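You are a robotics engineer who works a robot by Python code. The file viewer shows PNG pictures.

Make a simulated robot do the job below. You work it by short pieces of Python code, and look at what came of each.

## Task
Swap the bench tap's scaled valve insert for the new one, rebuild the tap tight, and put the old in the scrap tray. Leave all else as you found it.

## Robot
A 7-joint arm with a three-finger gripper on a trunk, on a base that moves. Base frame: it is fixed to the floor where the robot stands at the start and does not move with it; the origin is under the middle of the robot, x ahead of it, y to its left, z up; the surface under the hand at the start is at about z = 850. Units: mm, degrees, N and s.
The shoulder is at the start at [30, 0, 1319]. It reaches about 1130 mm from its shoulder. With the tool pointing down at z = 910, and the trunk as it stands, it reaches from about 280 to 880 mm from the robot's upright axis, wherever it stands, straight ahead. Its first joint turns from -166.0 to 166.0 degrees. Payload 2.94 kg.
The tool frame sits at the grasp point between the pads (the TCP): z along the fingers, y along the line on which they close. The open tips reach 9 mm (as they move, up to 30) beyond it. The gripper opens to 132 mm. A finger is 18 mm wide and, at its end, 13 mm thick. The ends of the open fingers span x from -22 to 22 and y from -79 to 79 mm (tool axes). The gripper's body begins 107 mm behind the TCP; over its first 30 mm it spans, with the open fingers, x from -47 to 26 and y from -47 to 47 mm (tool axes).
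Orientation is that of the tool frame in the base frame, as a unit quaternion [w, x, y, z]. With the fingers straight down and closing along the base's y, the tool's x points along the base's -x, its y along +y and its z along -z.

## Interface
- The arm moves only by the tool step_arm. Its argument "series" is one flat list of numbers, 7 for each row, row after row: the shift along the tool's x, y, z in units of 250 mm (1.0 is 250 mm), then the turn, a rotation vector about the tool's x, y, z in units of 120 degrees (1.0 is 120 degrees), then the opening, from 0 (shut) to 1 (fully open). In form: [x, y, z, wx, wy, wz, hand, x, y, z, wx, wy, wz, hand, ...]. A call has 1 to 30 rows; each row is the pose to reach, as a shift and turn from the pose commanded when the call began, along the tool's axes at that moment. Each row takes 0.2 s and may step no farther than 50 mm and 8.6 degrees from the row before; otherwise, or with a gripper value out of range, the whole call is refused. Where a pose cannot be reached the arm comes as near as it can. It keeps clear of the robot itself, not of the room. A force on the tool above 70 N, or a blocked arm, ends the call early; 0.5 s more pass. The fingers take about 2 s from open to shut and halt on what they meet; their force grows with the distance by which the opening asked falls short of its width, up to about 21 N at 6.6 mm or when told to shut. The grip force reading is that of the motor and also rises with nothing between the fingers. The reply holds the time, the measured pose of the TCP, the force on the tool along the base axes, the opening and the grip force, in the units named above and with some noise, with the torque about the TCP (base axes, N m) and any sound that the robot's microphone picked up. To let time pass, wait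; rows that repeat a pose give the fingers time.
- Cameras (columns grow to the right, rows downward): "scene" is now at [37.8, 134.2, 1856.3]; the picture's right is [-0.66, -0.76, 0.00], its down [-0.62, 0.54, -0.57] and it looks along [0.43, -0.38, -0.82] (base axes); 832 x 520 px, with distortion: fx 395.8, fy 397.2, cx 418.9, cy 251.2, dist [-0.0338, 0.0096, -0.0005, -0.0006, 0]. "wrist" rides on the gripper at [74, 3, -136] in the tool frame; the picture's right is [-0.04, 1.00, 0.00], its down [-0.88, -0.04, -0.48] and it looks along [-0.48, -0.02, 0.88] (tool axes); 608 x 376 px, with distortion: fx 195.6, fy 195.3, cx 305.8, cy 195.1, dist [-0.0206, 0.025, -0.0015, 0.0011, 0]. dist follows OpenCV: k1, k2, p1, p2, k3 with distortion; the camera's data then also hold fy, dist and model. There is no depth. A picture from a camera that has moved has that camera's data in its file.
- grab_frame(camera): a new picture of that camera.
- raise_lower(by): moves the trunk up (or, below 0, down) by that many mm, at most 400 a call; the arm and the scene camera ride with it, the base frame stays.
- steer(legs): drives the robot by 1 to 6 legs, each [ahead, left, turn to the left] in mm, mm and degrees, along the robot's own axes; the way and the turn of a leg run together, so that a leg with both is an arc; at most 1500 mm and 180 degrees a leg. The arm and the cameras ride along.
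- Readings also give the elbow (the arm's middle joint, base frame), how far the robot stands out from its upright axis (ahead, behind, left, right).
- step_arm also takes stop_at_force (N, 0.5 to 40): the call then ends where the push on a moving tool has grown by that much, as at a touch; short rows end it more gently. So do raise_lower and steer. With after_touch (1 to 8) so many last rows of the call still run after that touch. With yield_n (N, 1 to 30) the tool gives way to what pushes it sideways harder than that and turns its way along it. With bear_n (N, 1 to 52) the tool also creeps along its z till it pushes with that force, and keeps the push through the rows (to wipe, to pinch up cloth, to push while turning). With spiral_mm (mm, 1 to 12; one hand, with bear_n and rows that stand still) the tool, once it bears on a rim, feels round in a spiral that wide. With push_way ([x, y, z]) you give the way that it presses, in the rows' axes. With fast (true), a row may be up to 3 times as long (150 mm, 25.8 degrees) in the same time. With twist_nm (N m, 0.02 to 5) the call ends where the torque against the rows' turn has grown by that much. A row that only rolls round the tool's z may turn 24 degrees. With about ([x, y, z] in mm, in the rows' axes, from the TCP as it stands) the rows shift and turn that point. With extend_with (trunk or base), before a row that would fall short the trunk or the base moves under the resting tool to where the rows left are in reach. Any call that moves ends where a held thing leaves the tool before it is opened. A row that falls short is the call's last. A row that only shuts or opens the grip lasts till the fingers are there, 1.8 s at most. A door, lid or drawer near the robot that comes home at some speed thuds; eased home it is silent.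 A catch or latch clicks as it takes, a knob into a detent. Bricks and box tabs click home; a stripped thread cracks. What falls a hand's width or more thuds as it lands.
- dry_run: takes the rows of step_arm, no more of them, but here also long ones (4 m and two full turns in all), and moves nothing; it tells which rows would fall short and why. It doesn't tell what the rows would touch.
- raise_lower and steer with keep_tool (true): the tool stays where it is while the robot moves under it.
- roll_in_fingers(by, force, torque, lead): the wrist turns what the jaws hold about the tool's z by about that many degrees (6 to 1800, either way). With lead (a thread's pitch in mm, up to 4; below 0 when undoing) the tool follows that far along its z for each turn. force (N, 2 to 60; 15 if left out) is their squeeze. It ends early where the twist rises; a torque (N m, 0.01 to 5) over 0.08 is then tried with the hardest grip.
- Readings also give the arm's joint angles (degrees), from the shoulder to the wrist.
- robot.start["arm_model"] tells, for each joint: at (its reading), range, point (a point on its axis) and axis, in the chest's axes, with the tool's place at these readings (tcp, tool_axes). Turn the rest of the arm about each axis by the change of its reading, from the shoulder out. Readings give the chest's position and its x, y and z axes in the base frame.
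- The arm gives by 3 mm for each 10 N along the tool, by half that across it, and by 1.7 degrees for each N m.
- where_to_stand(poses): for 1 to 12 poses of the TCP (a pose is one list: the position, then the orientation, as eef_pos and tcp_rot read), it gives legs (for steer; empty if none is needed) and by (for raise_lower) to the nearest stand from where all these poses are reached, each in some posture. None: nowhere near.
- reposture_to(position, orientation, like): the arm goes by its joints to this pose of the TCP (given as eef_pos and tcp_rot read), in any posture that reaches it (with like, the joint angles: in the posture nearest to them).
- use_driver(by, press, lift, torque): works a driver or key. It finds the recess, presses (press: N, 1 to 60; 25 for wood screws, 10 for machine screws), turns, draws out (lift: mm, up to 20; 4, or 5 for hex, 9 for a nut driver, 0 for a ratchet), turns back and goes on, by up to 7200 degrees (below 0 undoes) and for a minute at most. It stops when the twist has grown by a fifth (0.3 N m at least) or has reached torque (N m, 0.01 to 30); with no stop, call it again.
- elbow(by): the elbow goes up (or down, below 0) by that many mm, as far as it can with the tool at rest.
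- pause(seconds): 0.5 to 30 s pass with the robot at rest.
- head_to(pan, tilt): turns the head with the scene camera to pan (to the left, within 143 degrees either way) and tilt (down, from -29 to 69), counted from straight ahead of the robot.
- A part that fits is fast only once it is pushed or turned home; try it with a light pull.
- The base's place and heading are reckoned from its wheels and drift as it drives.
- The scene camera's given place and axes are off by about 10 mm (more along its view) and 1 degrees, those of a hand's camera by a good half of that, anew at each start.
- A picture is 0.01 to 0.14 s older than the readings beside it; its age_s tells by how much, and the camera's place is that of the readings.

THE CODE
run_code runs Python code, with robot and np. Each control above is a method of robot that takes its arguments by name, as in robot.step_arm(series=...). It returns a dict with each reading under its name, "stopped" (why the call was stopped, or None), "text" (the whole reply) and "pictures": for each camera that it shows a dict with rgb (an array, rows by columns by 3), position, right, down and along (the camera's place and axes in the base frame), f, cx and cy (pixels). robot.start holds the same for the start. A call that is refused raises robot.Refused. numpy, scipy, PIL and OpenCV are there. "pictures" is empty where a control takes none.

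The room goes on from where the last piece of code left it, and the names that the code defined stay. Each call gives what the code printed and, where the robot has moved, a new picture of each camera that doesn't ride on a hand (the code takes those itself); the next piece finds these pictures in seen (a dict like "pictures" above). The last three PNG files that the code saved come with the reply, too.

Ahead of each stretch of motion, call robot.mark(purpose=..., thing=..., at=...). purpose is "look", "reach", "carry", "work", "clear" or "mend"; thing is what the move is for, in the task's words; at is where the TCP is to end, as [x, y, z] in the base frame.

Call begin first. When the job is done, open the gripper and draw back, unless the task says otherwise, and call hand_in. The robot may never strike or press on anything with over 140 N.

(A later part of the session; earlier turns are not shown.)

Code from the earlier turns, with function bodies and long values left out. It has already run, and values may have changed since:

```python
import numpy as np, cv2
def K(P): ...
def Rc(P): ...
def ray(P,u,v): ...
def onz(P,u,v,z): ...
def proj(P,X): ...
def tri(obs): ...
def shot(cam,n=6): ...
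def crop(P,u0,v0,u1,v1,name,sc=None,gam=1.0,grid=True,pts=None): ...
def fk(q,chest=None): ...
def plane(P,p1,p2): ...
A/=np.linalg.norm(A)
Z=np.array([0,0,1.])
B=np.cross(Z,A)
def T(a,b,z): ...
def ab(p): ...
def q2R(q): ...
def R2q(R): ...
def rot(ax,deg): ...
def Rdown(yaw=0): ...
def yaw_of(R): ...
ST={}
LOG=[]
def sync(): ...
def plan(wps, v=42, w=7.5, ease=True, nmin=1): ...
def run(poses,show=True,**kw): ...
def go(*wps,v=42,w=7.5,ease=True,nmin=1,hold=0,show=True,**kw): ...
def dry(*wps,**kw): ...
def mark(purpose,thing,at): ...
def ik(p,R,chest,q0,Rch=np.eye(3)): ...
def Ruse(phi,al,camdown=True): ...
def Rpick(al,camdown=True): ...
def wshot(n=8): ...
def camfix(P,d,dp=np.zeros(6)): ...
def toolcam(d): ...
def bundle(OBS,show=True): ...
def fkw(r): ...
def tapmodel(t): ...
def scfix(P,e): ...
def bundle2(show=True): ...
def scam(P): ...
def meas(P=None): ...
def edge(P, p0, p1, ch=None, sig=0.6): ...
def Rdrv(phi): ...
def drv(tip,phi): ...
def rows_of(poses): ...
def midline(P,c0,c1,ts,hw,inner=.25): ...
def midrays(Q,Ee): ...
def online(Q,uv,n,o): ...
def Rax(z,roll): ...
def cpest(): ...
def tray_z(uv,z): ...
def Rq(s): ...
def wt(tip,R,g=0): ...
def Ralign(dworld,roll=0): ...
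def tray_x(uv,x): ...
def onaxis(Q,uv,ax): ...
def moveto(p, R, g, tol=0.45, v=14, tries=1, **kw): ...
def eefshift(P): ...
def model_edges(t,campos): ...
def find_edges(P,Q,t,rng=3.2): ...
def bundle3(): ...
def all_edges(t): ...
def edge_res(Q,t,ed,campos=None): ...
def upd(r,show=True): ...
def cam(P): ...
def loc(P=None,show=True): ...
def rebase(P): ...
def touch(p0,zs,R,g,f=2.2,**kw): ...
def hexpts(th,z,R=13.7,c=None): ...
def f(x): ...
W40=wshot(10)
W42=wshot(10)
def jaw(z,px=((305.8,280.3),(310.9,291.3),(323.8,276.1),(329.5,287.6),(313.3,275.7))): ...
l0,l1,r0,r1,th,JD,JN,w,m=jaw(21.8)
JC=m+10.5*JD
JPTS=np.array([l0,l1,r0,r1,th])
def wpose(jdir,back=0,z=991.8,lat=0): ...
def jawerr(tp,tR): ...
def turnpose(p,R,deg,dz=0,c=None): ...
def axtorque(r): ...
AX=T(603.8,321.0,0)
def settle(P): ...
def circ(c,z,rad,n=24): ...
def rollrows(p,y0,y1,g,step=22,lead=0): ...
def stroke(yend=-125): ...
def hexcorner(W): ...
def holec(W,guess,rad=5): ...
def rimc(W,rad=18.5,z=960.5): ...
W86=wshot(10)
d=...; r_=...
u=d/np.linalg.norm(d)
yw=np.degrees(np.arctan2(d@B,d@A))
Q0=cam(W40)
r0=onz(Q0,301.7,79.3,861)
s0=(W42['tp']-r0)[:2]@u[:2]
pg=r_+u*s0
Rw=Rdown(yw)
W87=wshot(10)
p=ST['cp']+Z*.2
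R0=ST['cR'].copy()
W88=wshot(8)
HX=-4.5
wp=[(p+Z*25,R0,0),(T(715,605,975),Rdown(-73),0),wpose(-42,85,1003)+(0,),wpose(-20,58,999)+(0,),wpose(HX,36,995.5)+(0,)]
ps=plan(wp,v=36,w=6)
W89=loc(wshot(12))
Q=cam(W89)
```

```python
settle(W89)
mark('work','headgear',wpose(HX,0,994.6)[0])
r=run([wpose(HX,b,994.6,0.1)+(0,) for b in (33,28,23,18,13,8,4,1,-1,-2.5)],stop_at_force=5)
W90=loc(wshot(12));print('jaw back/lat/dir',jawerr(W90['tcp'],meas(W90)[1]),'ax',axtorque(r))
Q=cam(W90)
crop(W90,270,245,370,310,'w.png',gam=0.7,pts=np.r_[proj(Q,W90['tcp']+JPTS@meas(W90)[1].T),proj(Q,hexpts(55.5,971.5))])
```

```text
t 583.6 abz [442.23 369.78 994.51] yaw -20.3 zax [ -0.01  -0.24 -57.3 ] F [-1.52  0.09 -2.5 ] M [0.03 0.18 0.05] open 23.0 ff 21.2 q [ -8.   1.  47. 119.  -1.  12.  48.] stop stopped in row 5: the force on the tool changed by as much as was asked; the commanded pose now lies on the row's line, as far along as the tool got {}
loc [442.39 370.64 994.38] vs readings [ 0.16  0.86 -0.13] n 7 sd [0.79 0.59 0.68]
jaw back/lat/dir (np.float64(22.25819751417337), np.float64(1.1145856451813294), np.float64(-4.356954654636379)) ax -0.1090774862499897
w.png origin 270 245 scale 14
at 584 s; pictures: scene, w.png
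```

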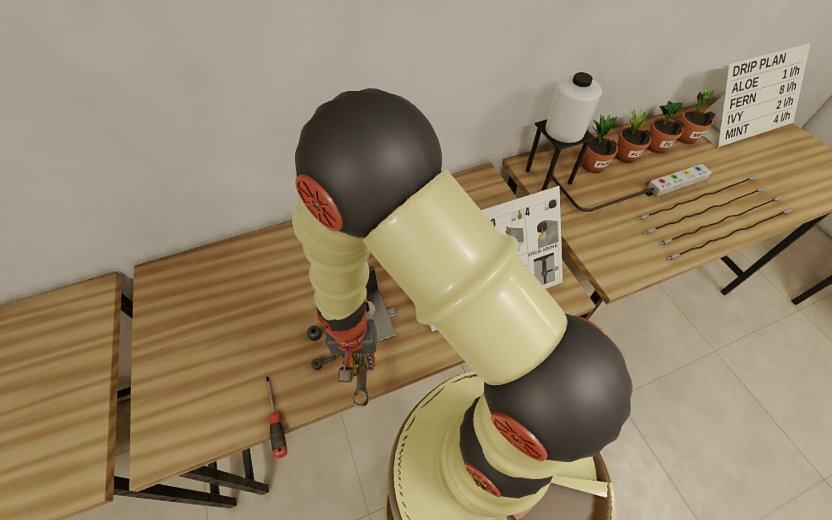

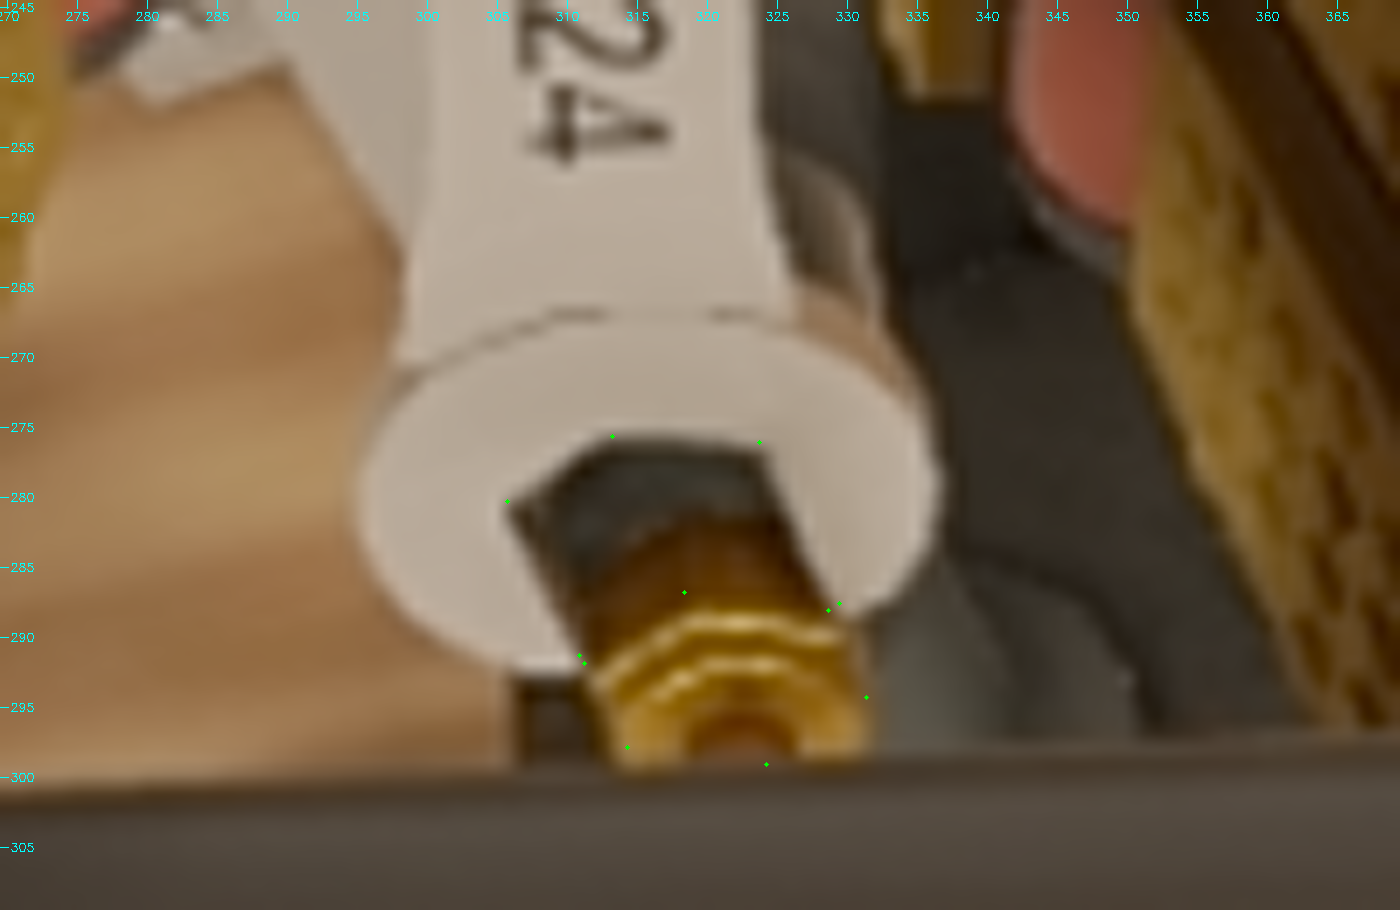

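```python
p0=ST['cp'].copy();R0=ST['cR'].copy();d=R0@JD;d[2]=0;n=R0@JN;n[2]=0
r=run([(p0+n*1.1+Z*1.2+d*s,R0,0) for s in (0,2,5,9,13,17,20,22,23.5,25)],stop_at_force=6)
W91=loc(wshot(12));print('jaw back/lat/dir',jawerr(W91['tcp'],meas(W91)[1]),'ax',axtorque(r))
Q=cam(W91)
crop(W91,270,245,370,310,'w.png',gam=0.7,pts=np.r_[proj(Q,W91['tcp']+JPTS@meas(W91)[1].T),proj(Q,hexpts(55.5,971.5))])
```

```text
t 585.6 abz [458.82 369.29 995.68] yaw -20.3 zax [  0.77   0.14 -57.29] F [ 4.79 -0.62 -3.2 ] M [0.02 0.03 0.08] open 23.0 ff 20.5 q [ -7.   2.  47. 118.  -1.  12.  47.] stop stopped in row 8: the force on the tool changed by as much as was asked; the commanded pose now lies on the row's line, as far along as the tool got {}
loc [458.81 369.71 995.49] vs readings [-0.01  0.42 -0.19] n 8 sd [0.69 0.5  0.67]
jaw back/lat/dir (np.float64(5.854586355528382), np.float64(1.317446597878113), np.float64(-4.402945786651084)) ax 0.06098730356683092
w.png origin 270 245 scale 14
at 586 s; pictures: scene, w.png
```

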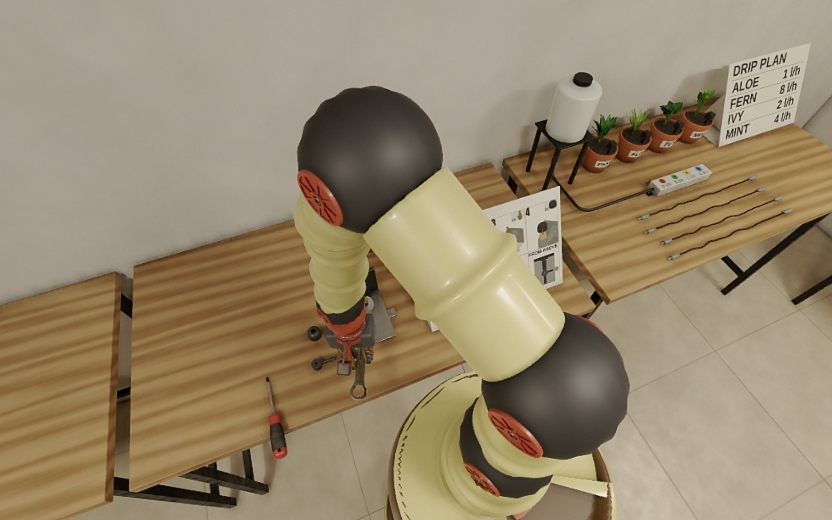

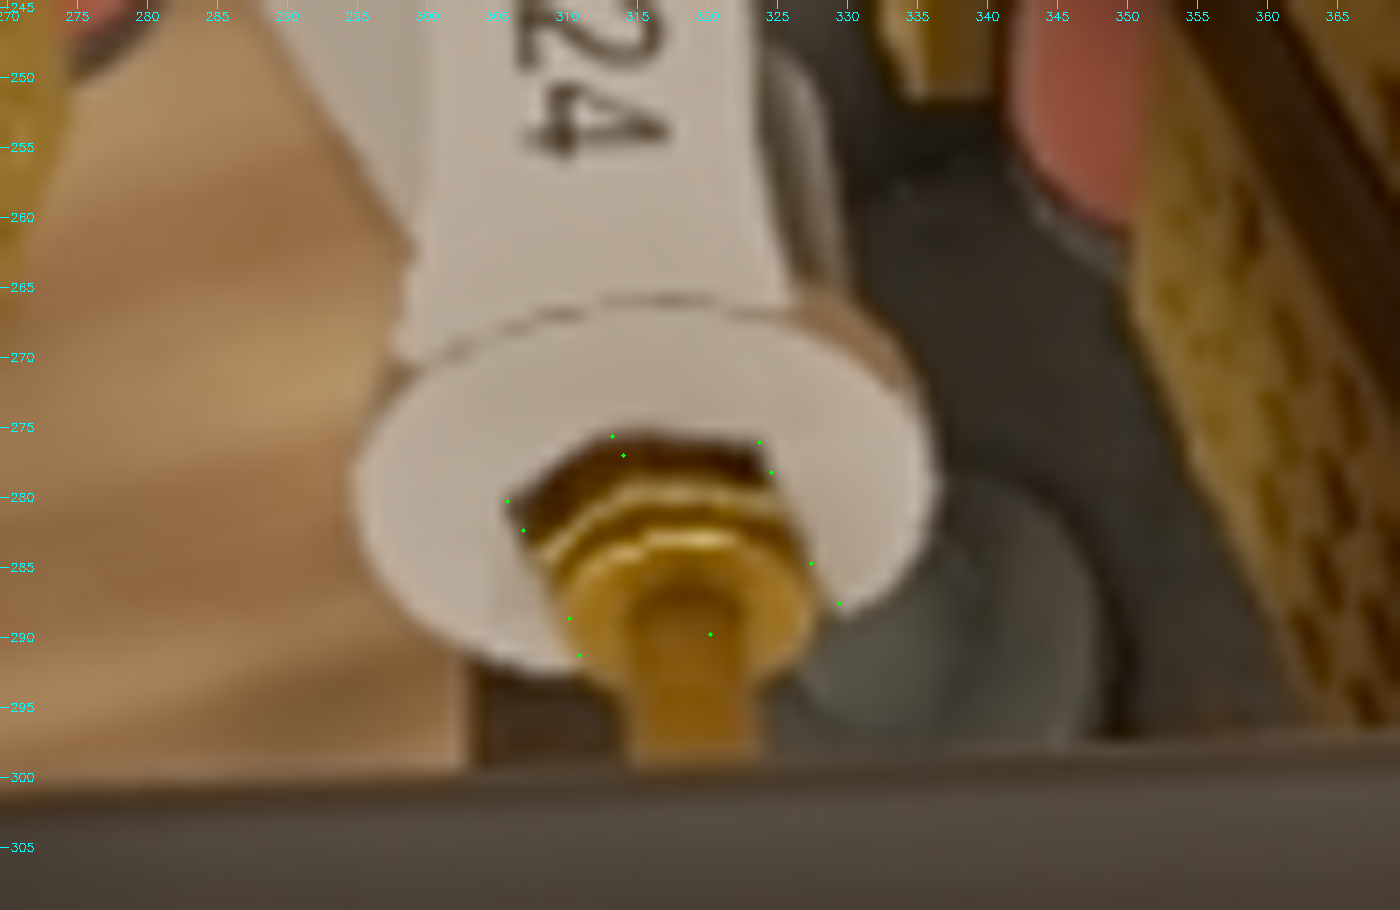

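```python
p0=ST['cp'].copy();R0=ST['cR'].copy();d=R0@JD;d[2]=0
r=run([(p0+d*s,R0,0) for s in (1.5,3,4.5,6,7,7.5,7.5,7.5)],stop_at_force=16)
W92=loc(wshot(12));print('jaw back/lat/dir',jawerr(W92['tcp'],meas(W92)[1]),'ax',axtorque(r))
Q=cam(W92)
crop(W92,270,245,370,310,'w.png',gam=0.7,pts=np.r_[proj(Q,W92['tcp']+JPTS@meas(W92)[1].T),proj(Q,hexpts(55.5,971.5))])
```

```text
t 587.4 abz [462.11 368.49 996.17] yaw -20.4 zax [  0.4    0.09 -57.3 ] F [-0.61  0.52 -2.7 ] M [ 0.07  0.15 -0.02] open 23.0 ff 20.9 q [ -6.   2.  46. 117.   0.  14.  46.] stop None {'mean force': [-0.44, 1.13, -2.81]}
loc [462.02 369.43 995.83] vs readings [-0.09  0.94 -0.34] n 8 sd [0.72 0.59 0.74]
jaw back/lat/dir (np.float64(2.695799481248665), np.float64(1.008345109054644), np.float64(-4.509788666692382)) ax 0.11200390692745268
w.png origin 270 245 scale 14
at 587 s; pictures: scene, w.png
```

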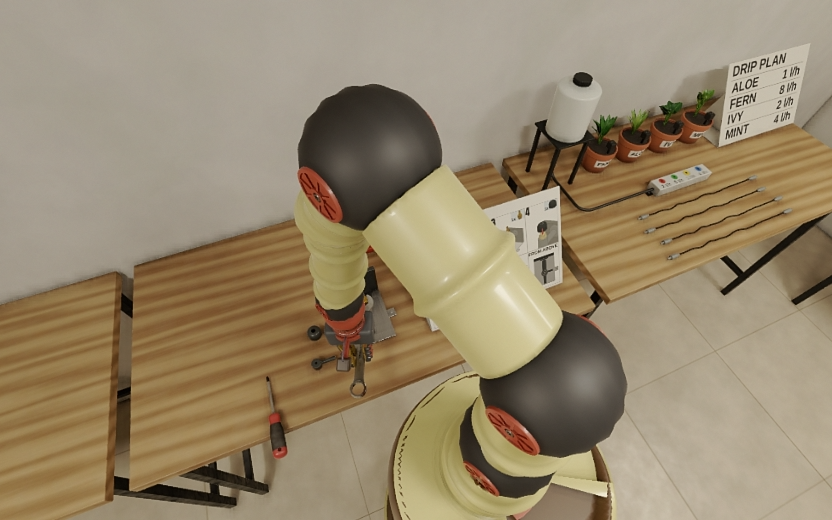

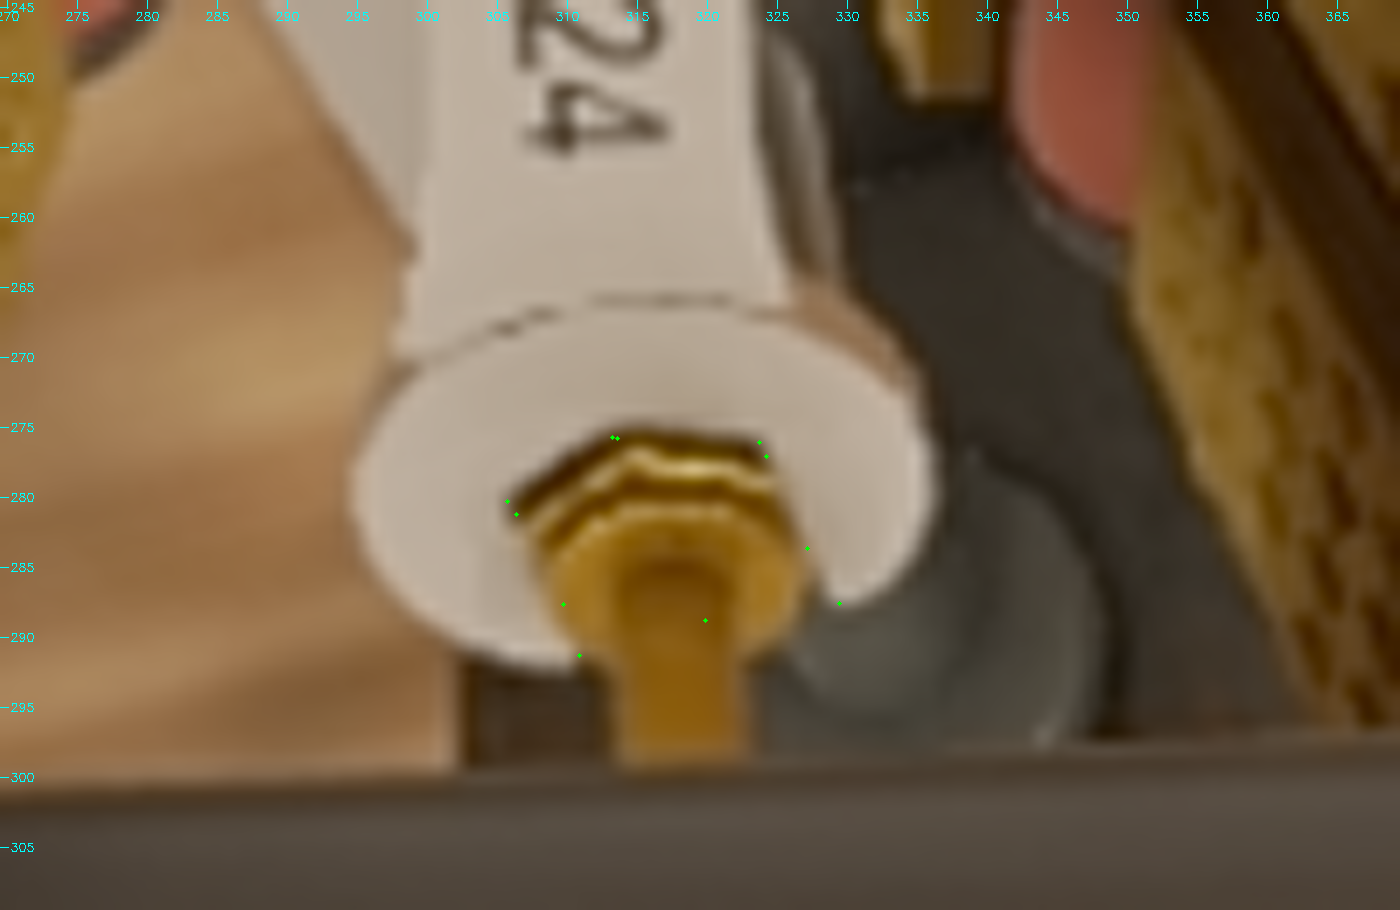

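```python
PIV=ST['cp']+ST['cR']@(JC+1.3*JD);PIV[2]=0;print('pivot',ab(PIV))
HIST=[]
def swing(deg,lim=8,step=1.5,push=0.0):
    p0,R0=ST['cp'].copy(),ST['cR'].copy();n=int(np.ceil(deg/step));d=R0@JD;d[2]=0
    ps=[turnpose(p0+d*push*(k+1)/n,R0,-deg*(k+1)/n,c=PIV)+(0,) for k in range(n)]
    r=run(ps+[ps[-1]]*3,show=False,stop_at_force=lim)
    F=np.array(r.get('mean force',r['force']));Rm=ST['R'];j=Rm@JC/1000
    tq=r['torque'][2]-(j[0]*F[1]-j[1]*F[0])
    HIST.append((yaw_of(Rm),tq))
    print('t',r['time_s'],'yaw %.1f'%yaw_of(Rm),'torque %.2f'%tq,'F along %.1f lat %.1f z %.1f'%(F@(Rm@JD),F@(Rm@JN),F[2]),'M',r['torque'],'open',r['opening'],'z %.1f'%ST['p'][2],r['stopped'],[l for l in r['text'].split('\n') if 'sound' in l or 'heard' in l])
    return r
mark('work','headgear',turnpose(ST['cp'],ST['cR'],-30,c=PIV)[0])
r=swing(9,push=0.8)
W93=wshot(10);crop(W93,270,245,370,310,'w.png',gam=0.7)
```

```text
pivot [606.85 321.67   0.  ]
t 589.4 yaw -29.3 torque 0.21 F along -3.1 lat 0.1 z -1.7 M [0.05, 0.03, 0.11] open 23.0 z 996.2 None []
w.png origin 270 245 scale 14
at 589 s; pictures: scene, w.png
```

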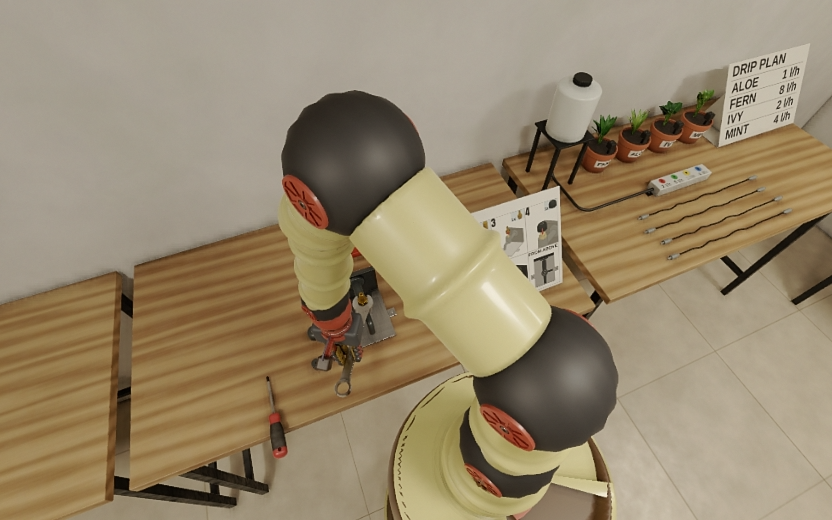

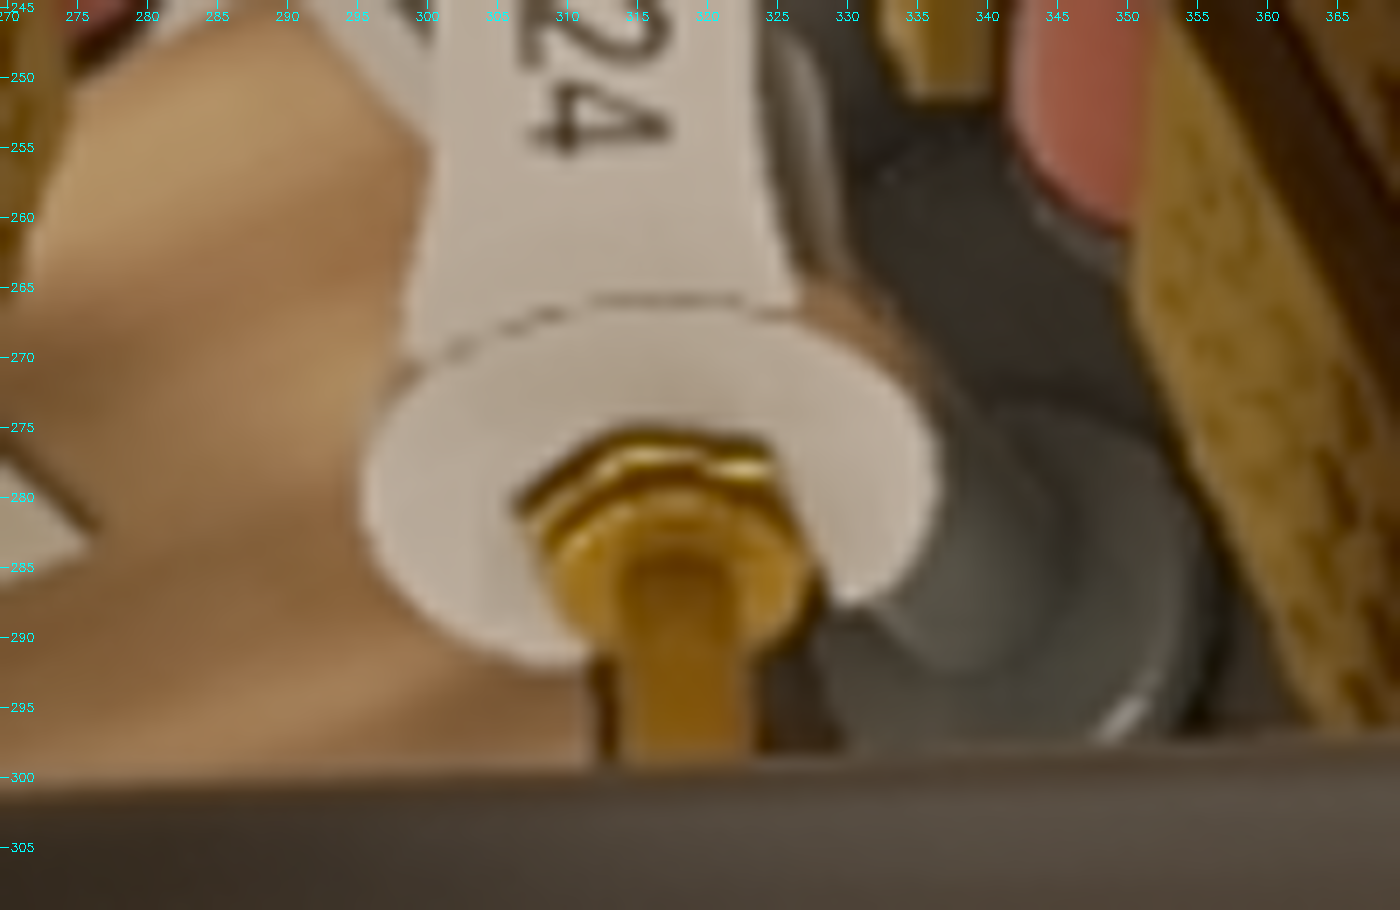

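```python
for k in range(2):
    r=swing(18)
    if r['stopped'] or HIST[-1][1]>0.8: break
W94=wshot(10);crop(W94,270,245,370,310,'w.png',gam=0.7)
```

```text
t 592.6 yaw -47.4 torque 0.40 F along -3.9 lat -1.5 z -2.3 M [0.1, 0.14, 0.05] open 23.0 z 995.8 None []
t 595.8 yaw -65.6 torque 0.41 F along -2.7 lat -1.4 z -2.7 M [0.16, 0.19, 0.11] open 23.0 z 995.5 None []
w.png origin 270 245 scale 14
at 596 s; pictures: scene, w.png
```

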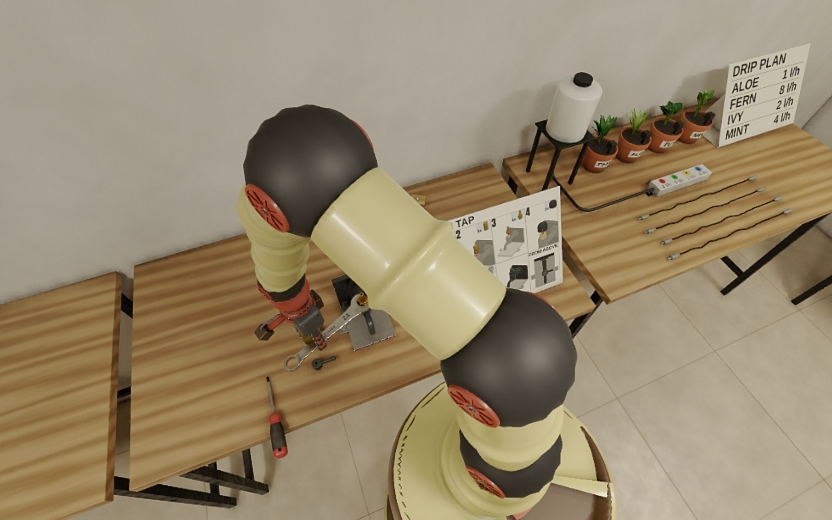

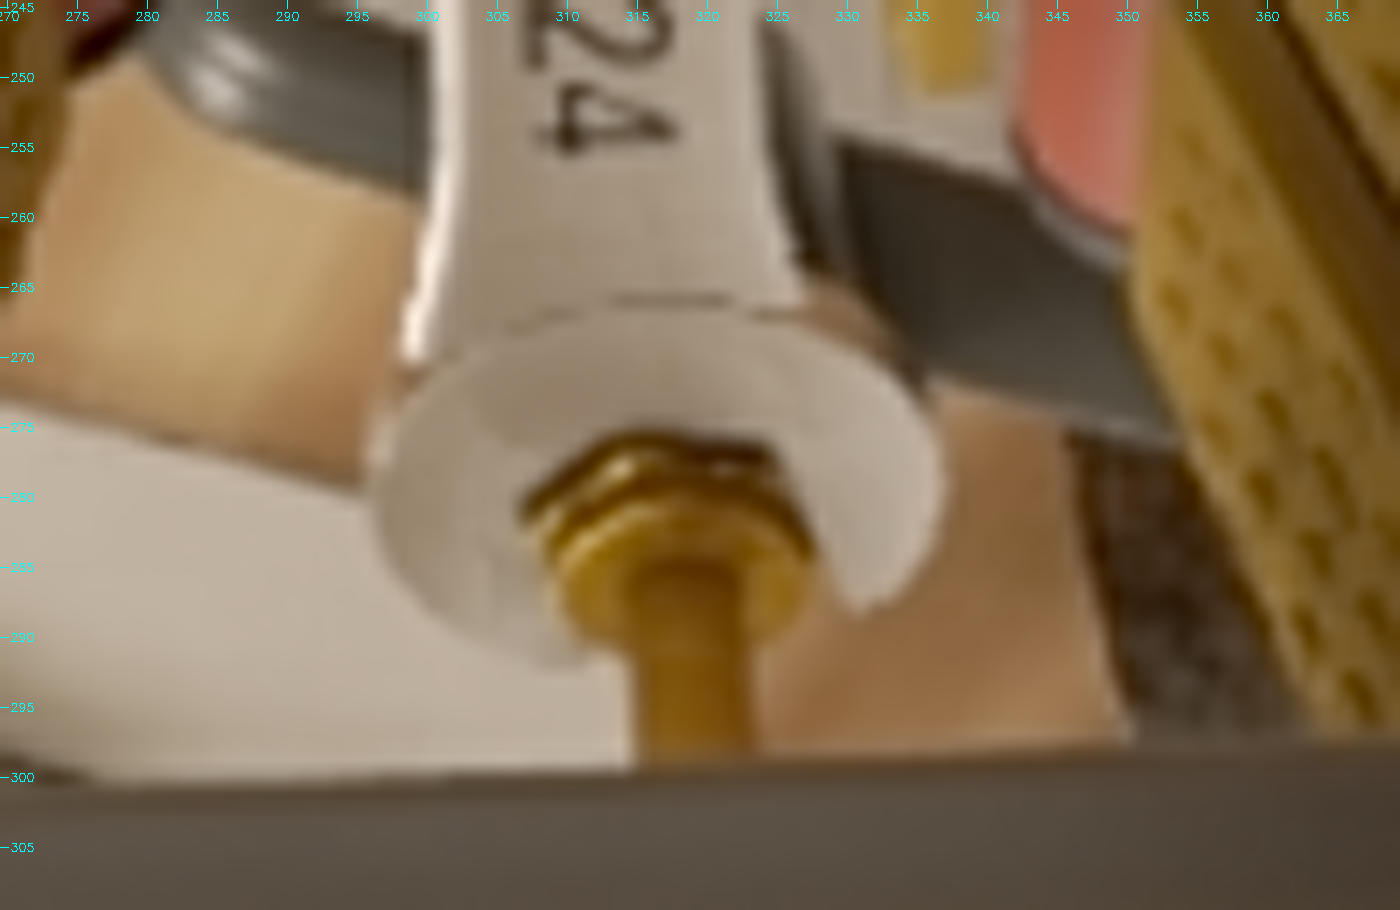

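```python
stdk=('time_s','eef_pos','tcp_rot','force','torque','opening','finger_force','joint angles','elbow','joints allow','trunk travel','robot x','stands out','chest','head pan','stopped in','mean force')
for i,l in enumerate(LOG):
    ex=[x for x in l['text'].split('\n') if not x.startswith(stdk)]
    if ex: print(i,l['time_s'],ex)
p0,R0=turnpose(ST['cp'],ST['cR'],1.2,c=PIV);d=R0@JD;d[2]=0
mark('clear','headgear',p0-d*40)
r=run([(p0,R0,0)]+[(p0-d*s,R0,0) for s in (3,8,13,18,23,28,33)],stop_at_force=18)
W95=wshot(10);crop(W95,270,245,370,310,'w.png',gam=0.7)
```

```text
16 111.3 ['turned: -302.0']
17 165.7 ['turned: -587.0']
25 240.7 ['fingers rolled: -880.0', 'strokes: 6', 'stopped: it has come off its thread and is still held']
96 428.0 ['fingers rolled: -1160.0', 'strokes: 7']
97 456.1 ['fingers rolled: -360.0', 'strokes: 3', 'stopped: it has come off its thread and is still held']
t 597.9 abz [512.69 477.26 993.43] yaw -64.4 zax [  0.35  -0.73 -57.29] F [ 1.06  0.59 -2.4 ] M [ 0.13  0.06 -0.01] open 23.0 ff 21.0 q [-16.  12.  43. 103.  -2.  22. 102.] stop None {}
w.png origin 270 245 scale 14
at 598 s; pictures: scene, w.png
```

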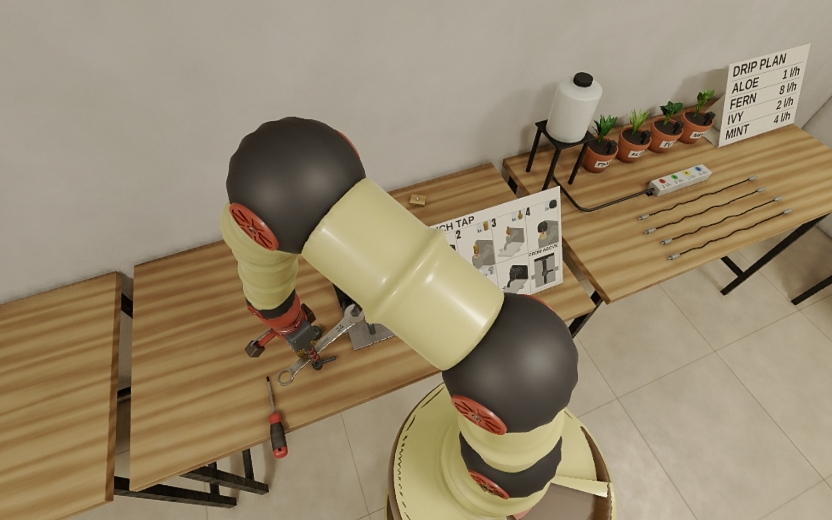

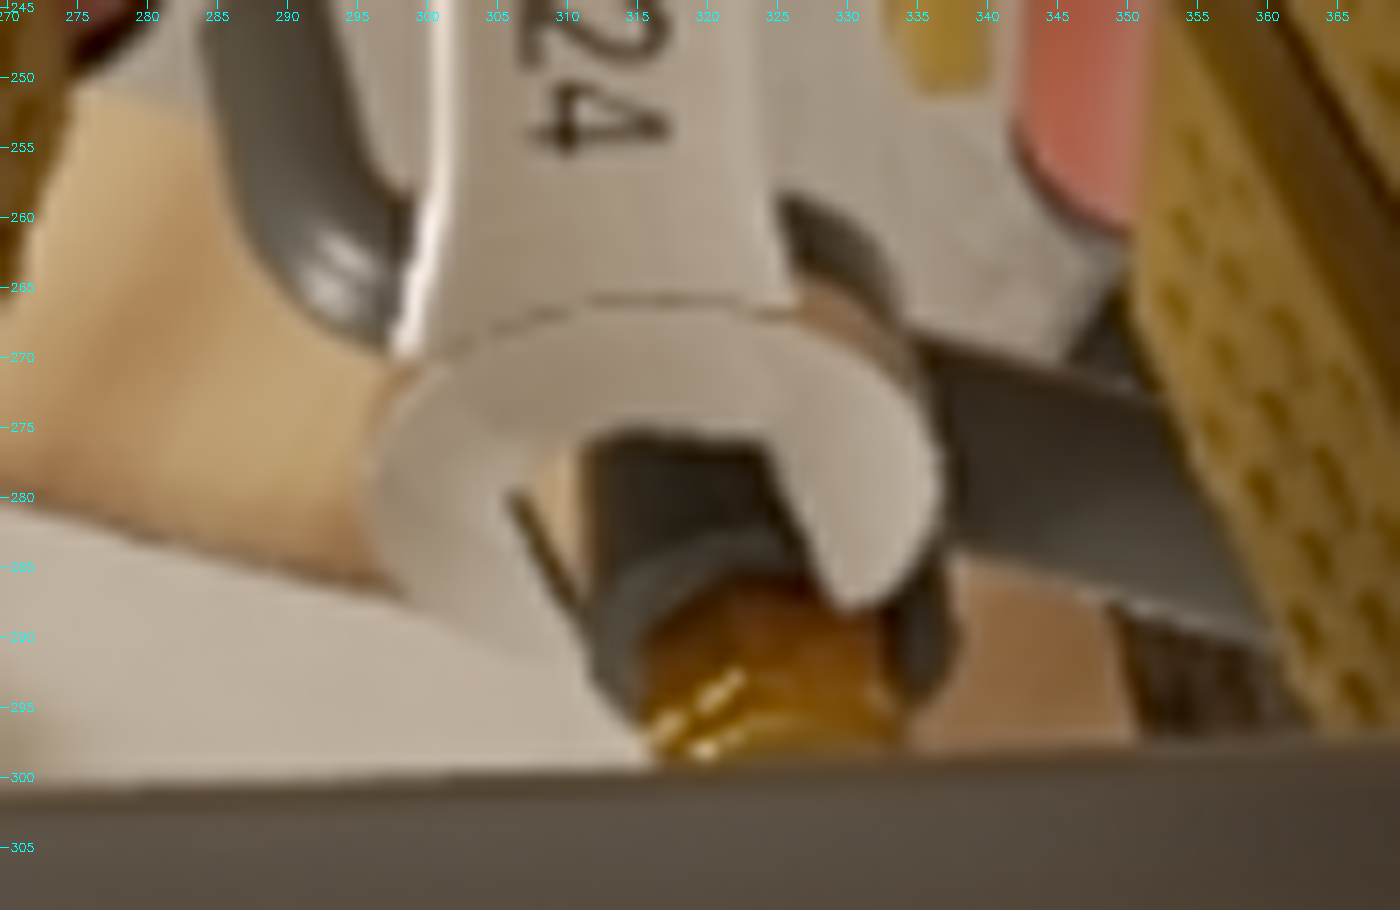

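```python
Rw=Rdown(-80.2)
wp=[(T(530,525,1000),Rdown(-67),0),(T(700,607,980),Rdown(-76),0),(T(779,629,920),Rw,0),(T(785.5,630.3,887),Rw,0)]
ps=plan(wp,v=38,w=6)
print(np.array([np.r_[ab(x[0]+x[1]@(JC+[0,0,29])),np.linalg.norm((x[0]+x[1]@JC-AX)[:2])] for x in ps]).round(0))
mark('carry','spanner',T(785.5,630.3,879.5))
r=run(ps)
r=touch(T(785.5,630.3,0),[884.5,882.5,881,879.8,878.6,877.6,876.6],Rw,0,f=3.2)
W96=wshot(8);crop(W96,0,0,608,376,'w.png',sc=2,gam=0.8)
```

```text
[[586. 363. 970.  46.]
 [593. 395. 971.  74.]
 [615. 417. 970.  96.]
 [644. 432. 967. 118.]
 [674. 444. 963. 141.]
 [704. 454. 959. 166.]
 [734. 464. 952. 193.]
 [763. 473. 941. 220.]
 [789. 480. 921. 244.]
 [808. 485. 893. 261.]
 [814. 486. 869. 267.]
 [815. 486. 858. 268.]]
t 600.8 abz [780.99 628.59 883.9 ] yaw -80.1 zax [ -0.43   0.03 -57.3 ] F [-0.64  0.3  -1.8 ] M [0.13 0.07 0.01] open 23.0 ff 21.0 q [-13.  61.  23.  50.   0.  46. 113.] stop None {}
t 602.2 abz [782.87 629.58 879.97] yaw -80.1 zax [ -0.43  -0.23 -57.3 ] F [ 0.53  0.3  -2.2 ] M [ 0.03 -0.01 -0.01] open 23.0 ff 21.4 q [-13.  62.  22.  49.   0.  47. 113.] stop stopped in row 5: the force on the tool changed by as much as was asked; the commanded pose now lies on the row's line, as far along as the tool got {}
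w.png origin 0 0 scale 2
at 602 s; pictures: scene, w.png
```

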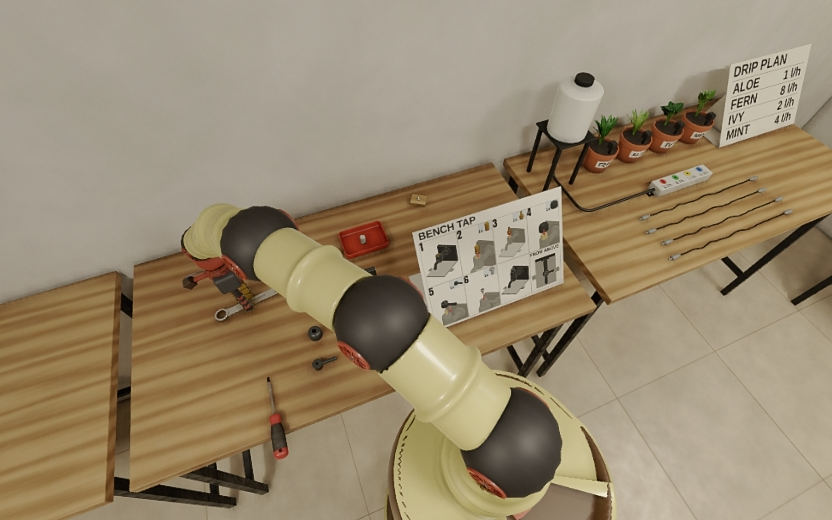

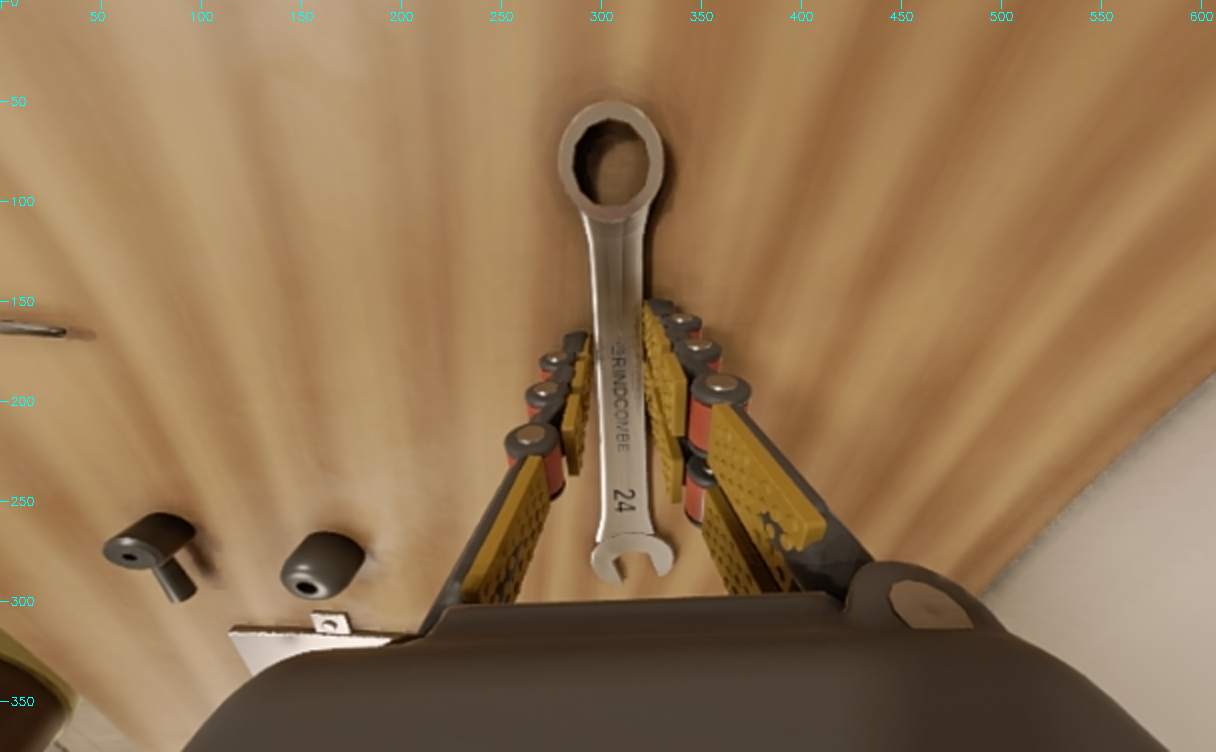

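```python
p=ST['cp'].copy();R0=ST['cR'].copy();R=Rdown(-88)
mark('clear','spanner',p+Z*30)
r=run([(p+Z*.4,R0,36)])
mark('reach','shroud',T(619,467.5,881.5))
r=go((p+Z*26,R0,42),(T(720,565,945),Rdown(-84),48),(T(630,478,940),R,50),(T(619,467.5,914),R,50))
W97=wshot(10);crop(W97,0,0,608,376,'w.png',sc=2,gam=0.8);crop(W97,270,125,350,205,'w2.png',gam=0.7)
```

```text
t 603.5 abz [782.66 628.95 880.15] yaw -80.1 zax [ -0.41  -0.28 -57.3 ] F [-0.04  0.41  0.6 ] M [0.03 0.01 0.01] open 36.7 ff 0.0 q [-13.  62.  22.  49.   0.  47. 113.] stop None {}
t 605.7 abz [619.24 469.23 912.93] yaw -88.0 zax [ -0.05  -0.04 -57.3 ] F [-0.55  0.34  0.2 ] M [ 0.01  0.01 -0.01] open 49.4 ff 0.1 q [ -8.  29.  42.  87.   0.  22. 116.] stop None {}
w.png origin 0 0 scale 2
w2.png origin 270 125 scale 13
at 606 s; pictures: scene, w.png, w2.png
```

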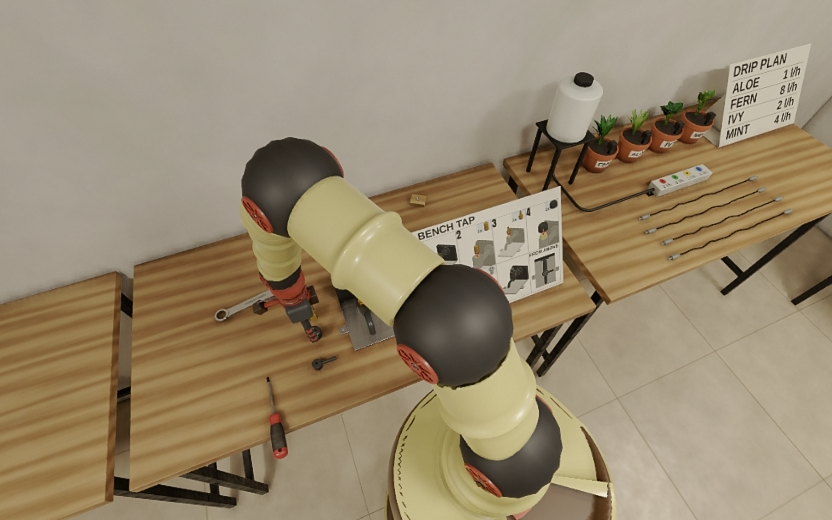

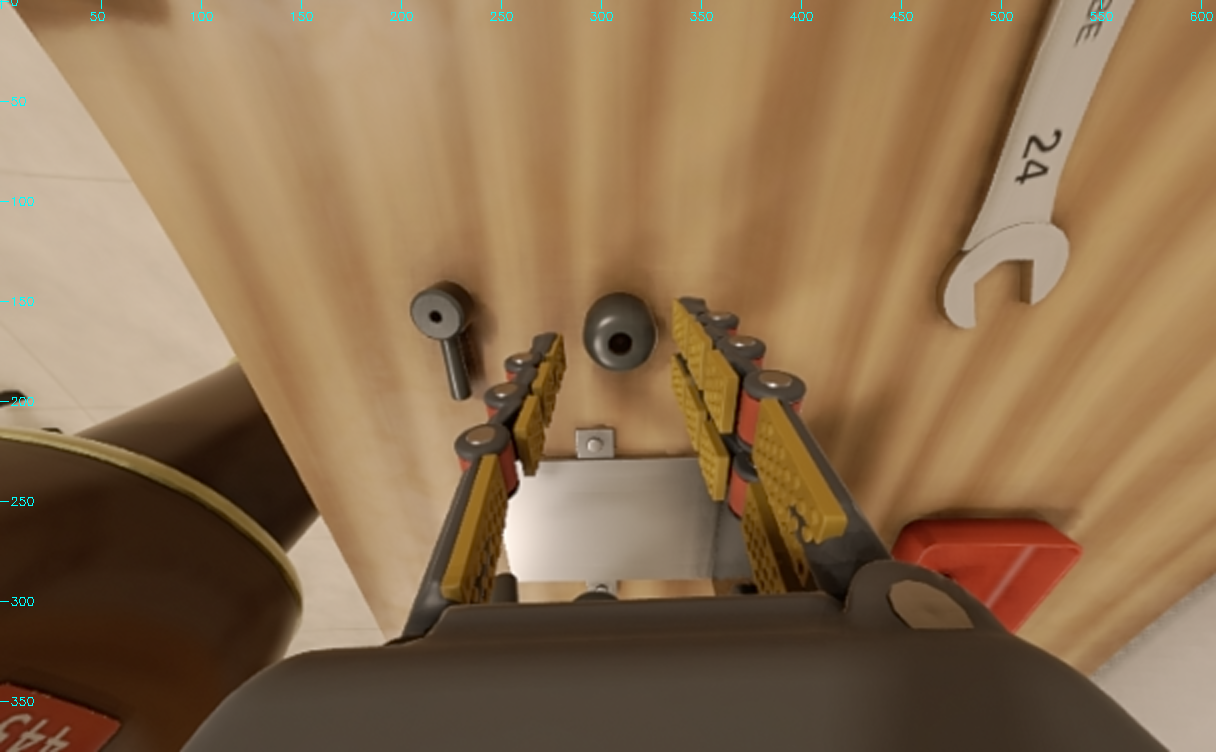

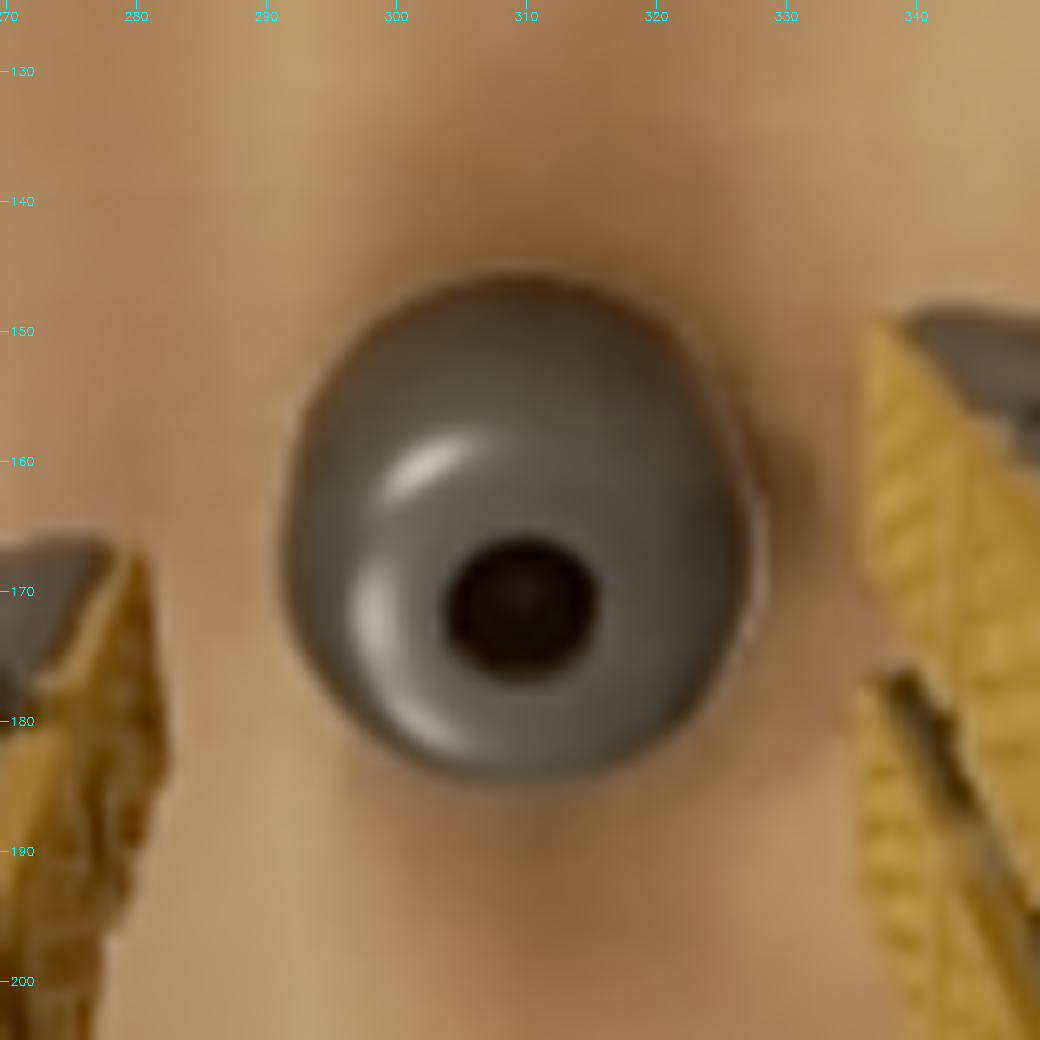

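```python
Q=cam(W97);c=onz(Q,309.6,171.5,875.5);print(ab(c),tray_z((309.6,171.5),37.4))
sync();R=Rdown(-88);p=c.copy();p[2]=882.3;p-=R[:,1]*0.2
mark('reach','shroud',p)
r=go((p+Z*16,R,49),(p,R,46),v=14)
W98=wshot(8);hc=holec(W98,(310,184),rad=10);t=tray_z(hc,6.8);print(hc,t)
dp=R@np.array([t[0],t[1]-0.2,0])
p2=p+(dp if np.linalg.norm(dp)>0.6 else 0)
r=run(([(p2,R,44)] if np.linalg.norm(dp)>0.6 else [])+[(p2,R,0)])
W99=wshot(10);hc=holec(W99,(310,184),rad=10);print(hc,tray_z(hc,6.8));crop(W99,270,135,350,215,'w.png',gam=0.7,pts=hc)
```

```text
[620.25 467.86 875.5 ] [-1.37  1.   37.4 ]
t 606.8 abz [619.23 466.87 882.98] yaw -88.0 zax [ -0.09  -0.12 -57.3 ] F [-0.13  0.38  0.2 ] M [-0.02 -0.01  0.  ] open 46.3 ff 0.1 q [ -8.  32.  42.  85.  -0.  20. 116.] stop None {}
[310.43 182.43] [1.3  0.94 6.8 ]
t 608.3 abz [618.93 468.95 882.82] yaw -88.0 zax [ -0.05   0.05 -57.3 ] F [ 0.44 -0.05 -0.8 ] M [-0.02 -0.01 -0.03] open 36.9 ff 20.4 q [ -8.  32.  42.  85.   0.  20. 116.] stop None {}
[309.75 183.66] [0.21 0.34 6.8 ]
w.png origin 270 135 scale 13
at 608 s; pictures: scene, w.png
```

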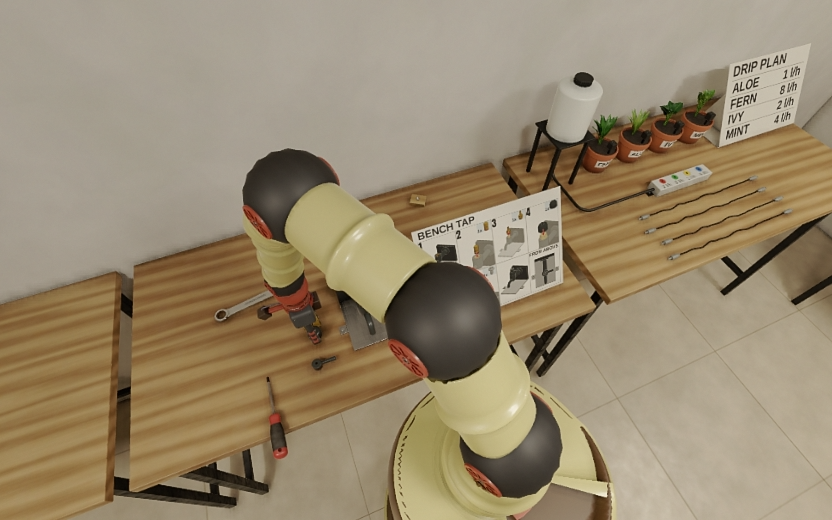

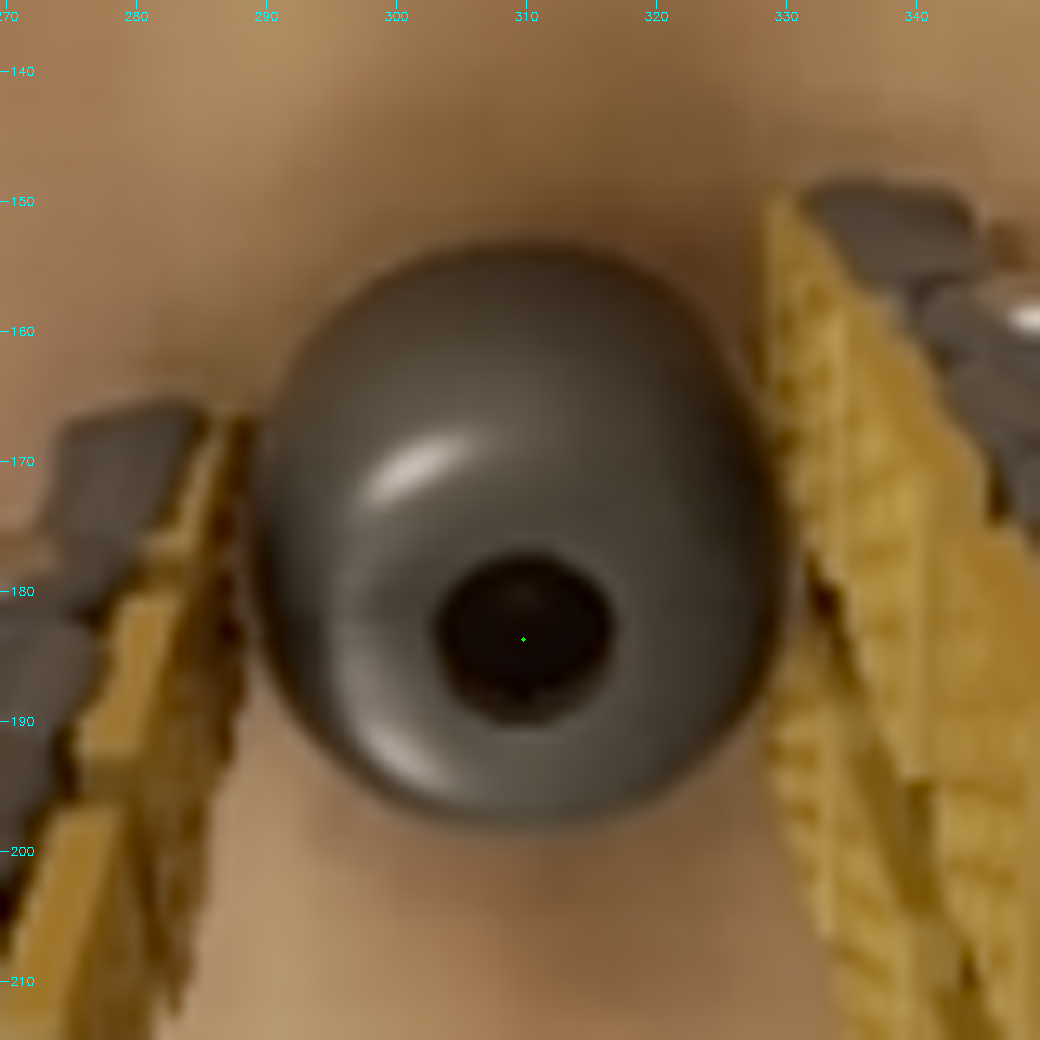

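```python
p=ST['cp'].copy();R=Rdown(-88)
pt=AX.copy();pt[2]=0;pt=pt-R@np.array([0.3,0.35,0])
mark('carry','shroud',pt+Z*993.5)
r=go((p+Z*45,R,0),(T(615,440,1015),R,0),(T(607,365,1058),R,0),(pt+Z*1055,R,0),(pt+Z*1043,R,0))
W100=loc(wshot(10));print('err',ab(W100['tcp']-pt));hc=holec(W100,(310,184),rad=10);print(hc,tray_z(hc,6.8));crop(W100,270,125,350,205,'w.png',gam=0.7)
```

```text
t 611.3 abz [ 600.46  319.54 1042.28] yaw -88.0 zax [ -0.2    0.03 -57.3 ] F [ 0.54 -0.02 -0.3 ] M [ 0.    0.   -0.01] open 36.9 ff 20.2 q [  7.   9.  40. 103.   0.  28. 100.] stop None {}
loc [ 600.51  319.65 1041.58] vs readings [ 0.05  0.11 -0.7 ] n 65 sd [0.19 0.18 0.33]
err [  -2.95   -1.04 1041.58]
[309.38 182.68] [1.12 0.07 6.8 ]
w.png origin 270 125 scale 13
at 611 s; pictures: scene, w.png
```

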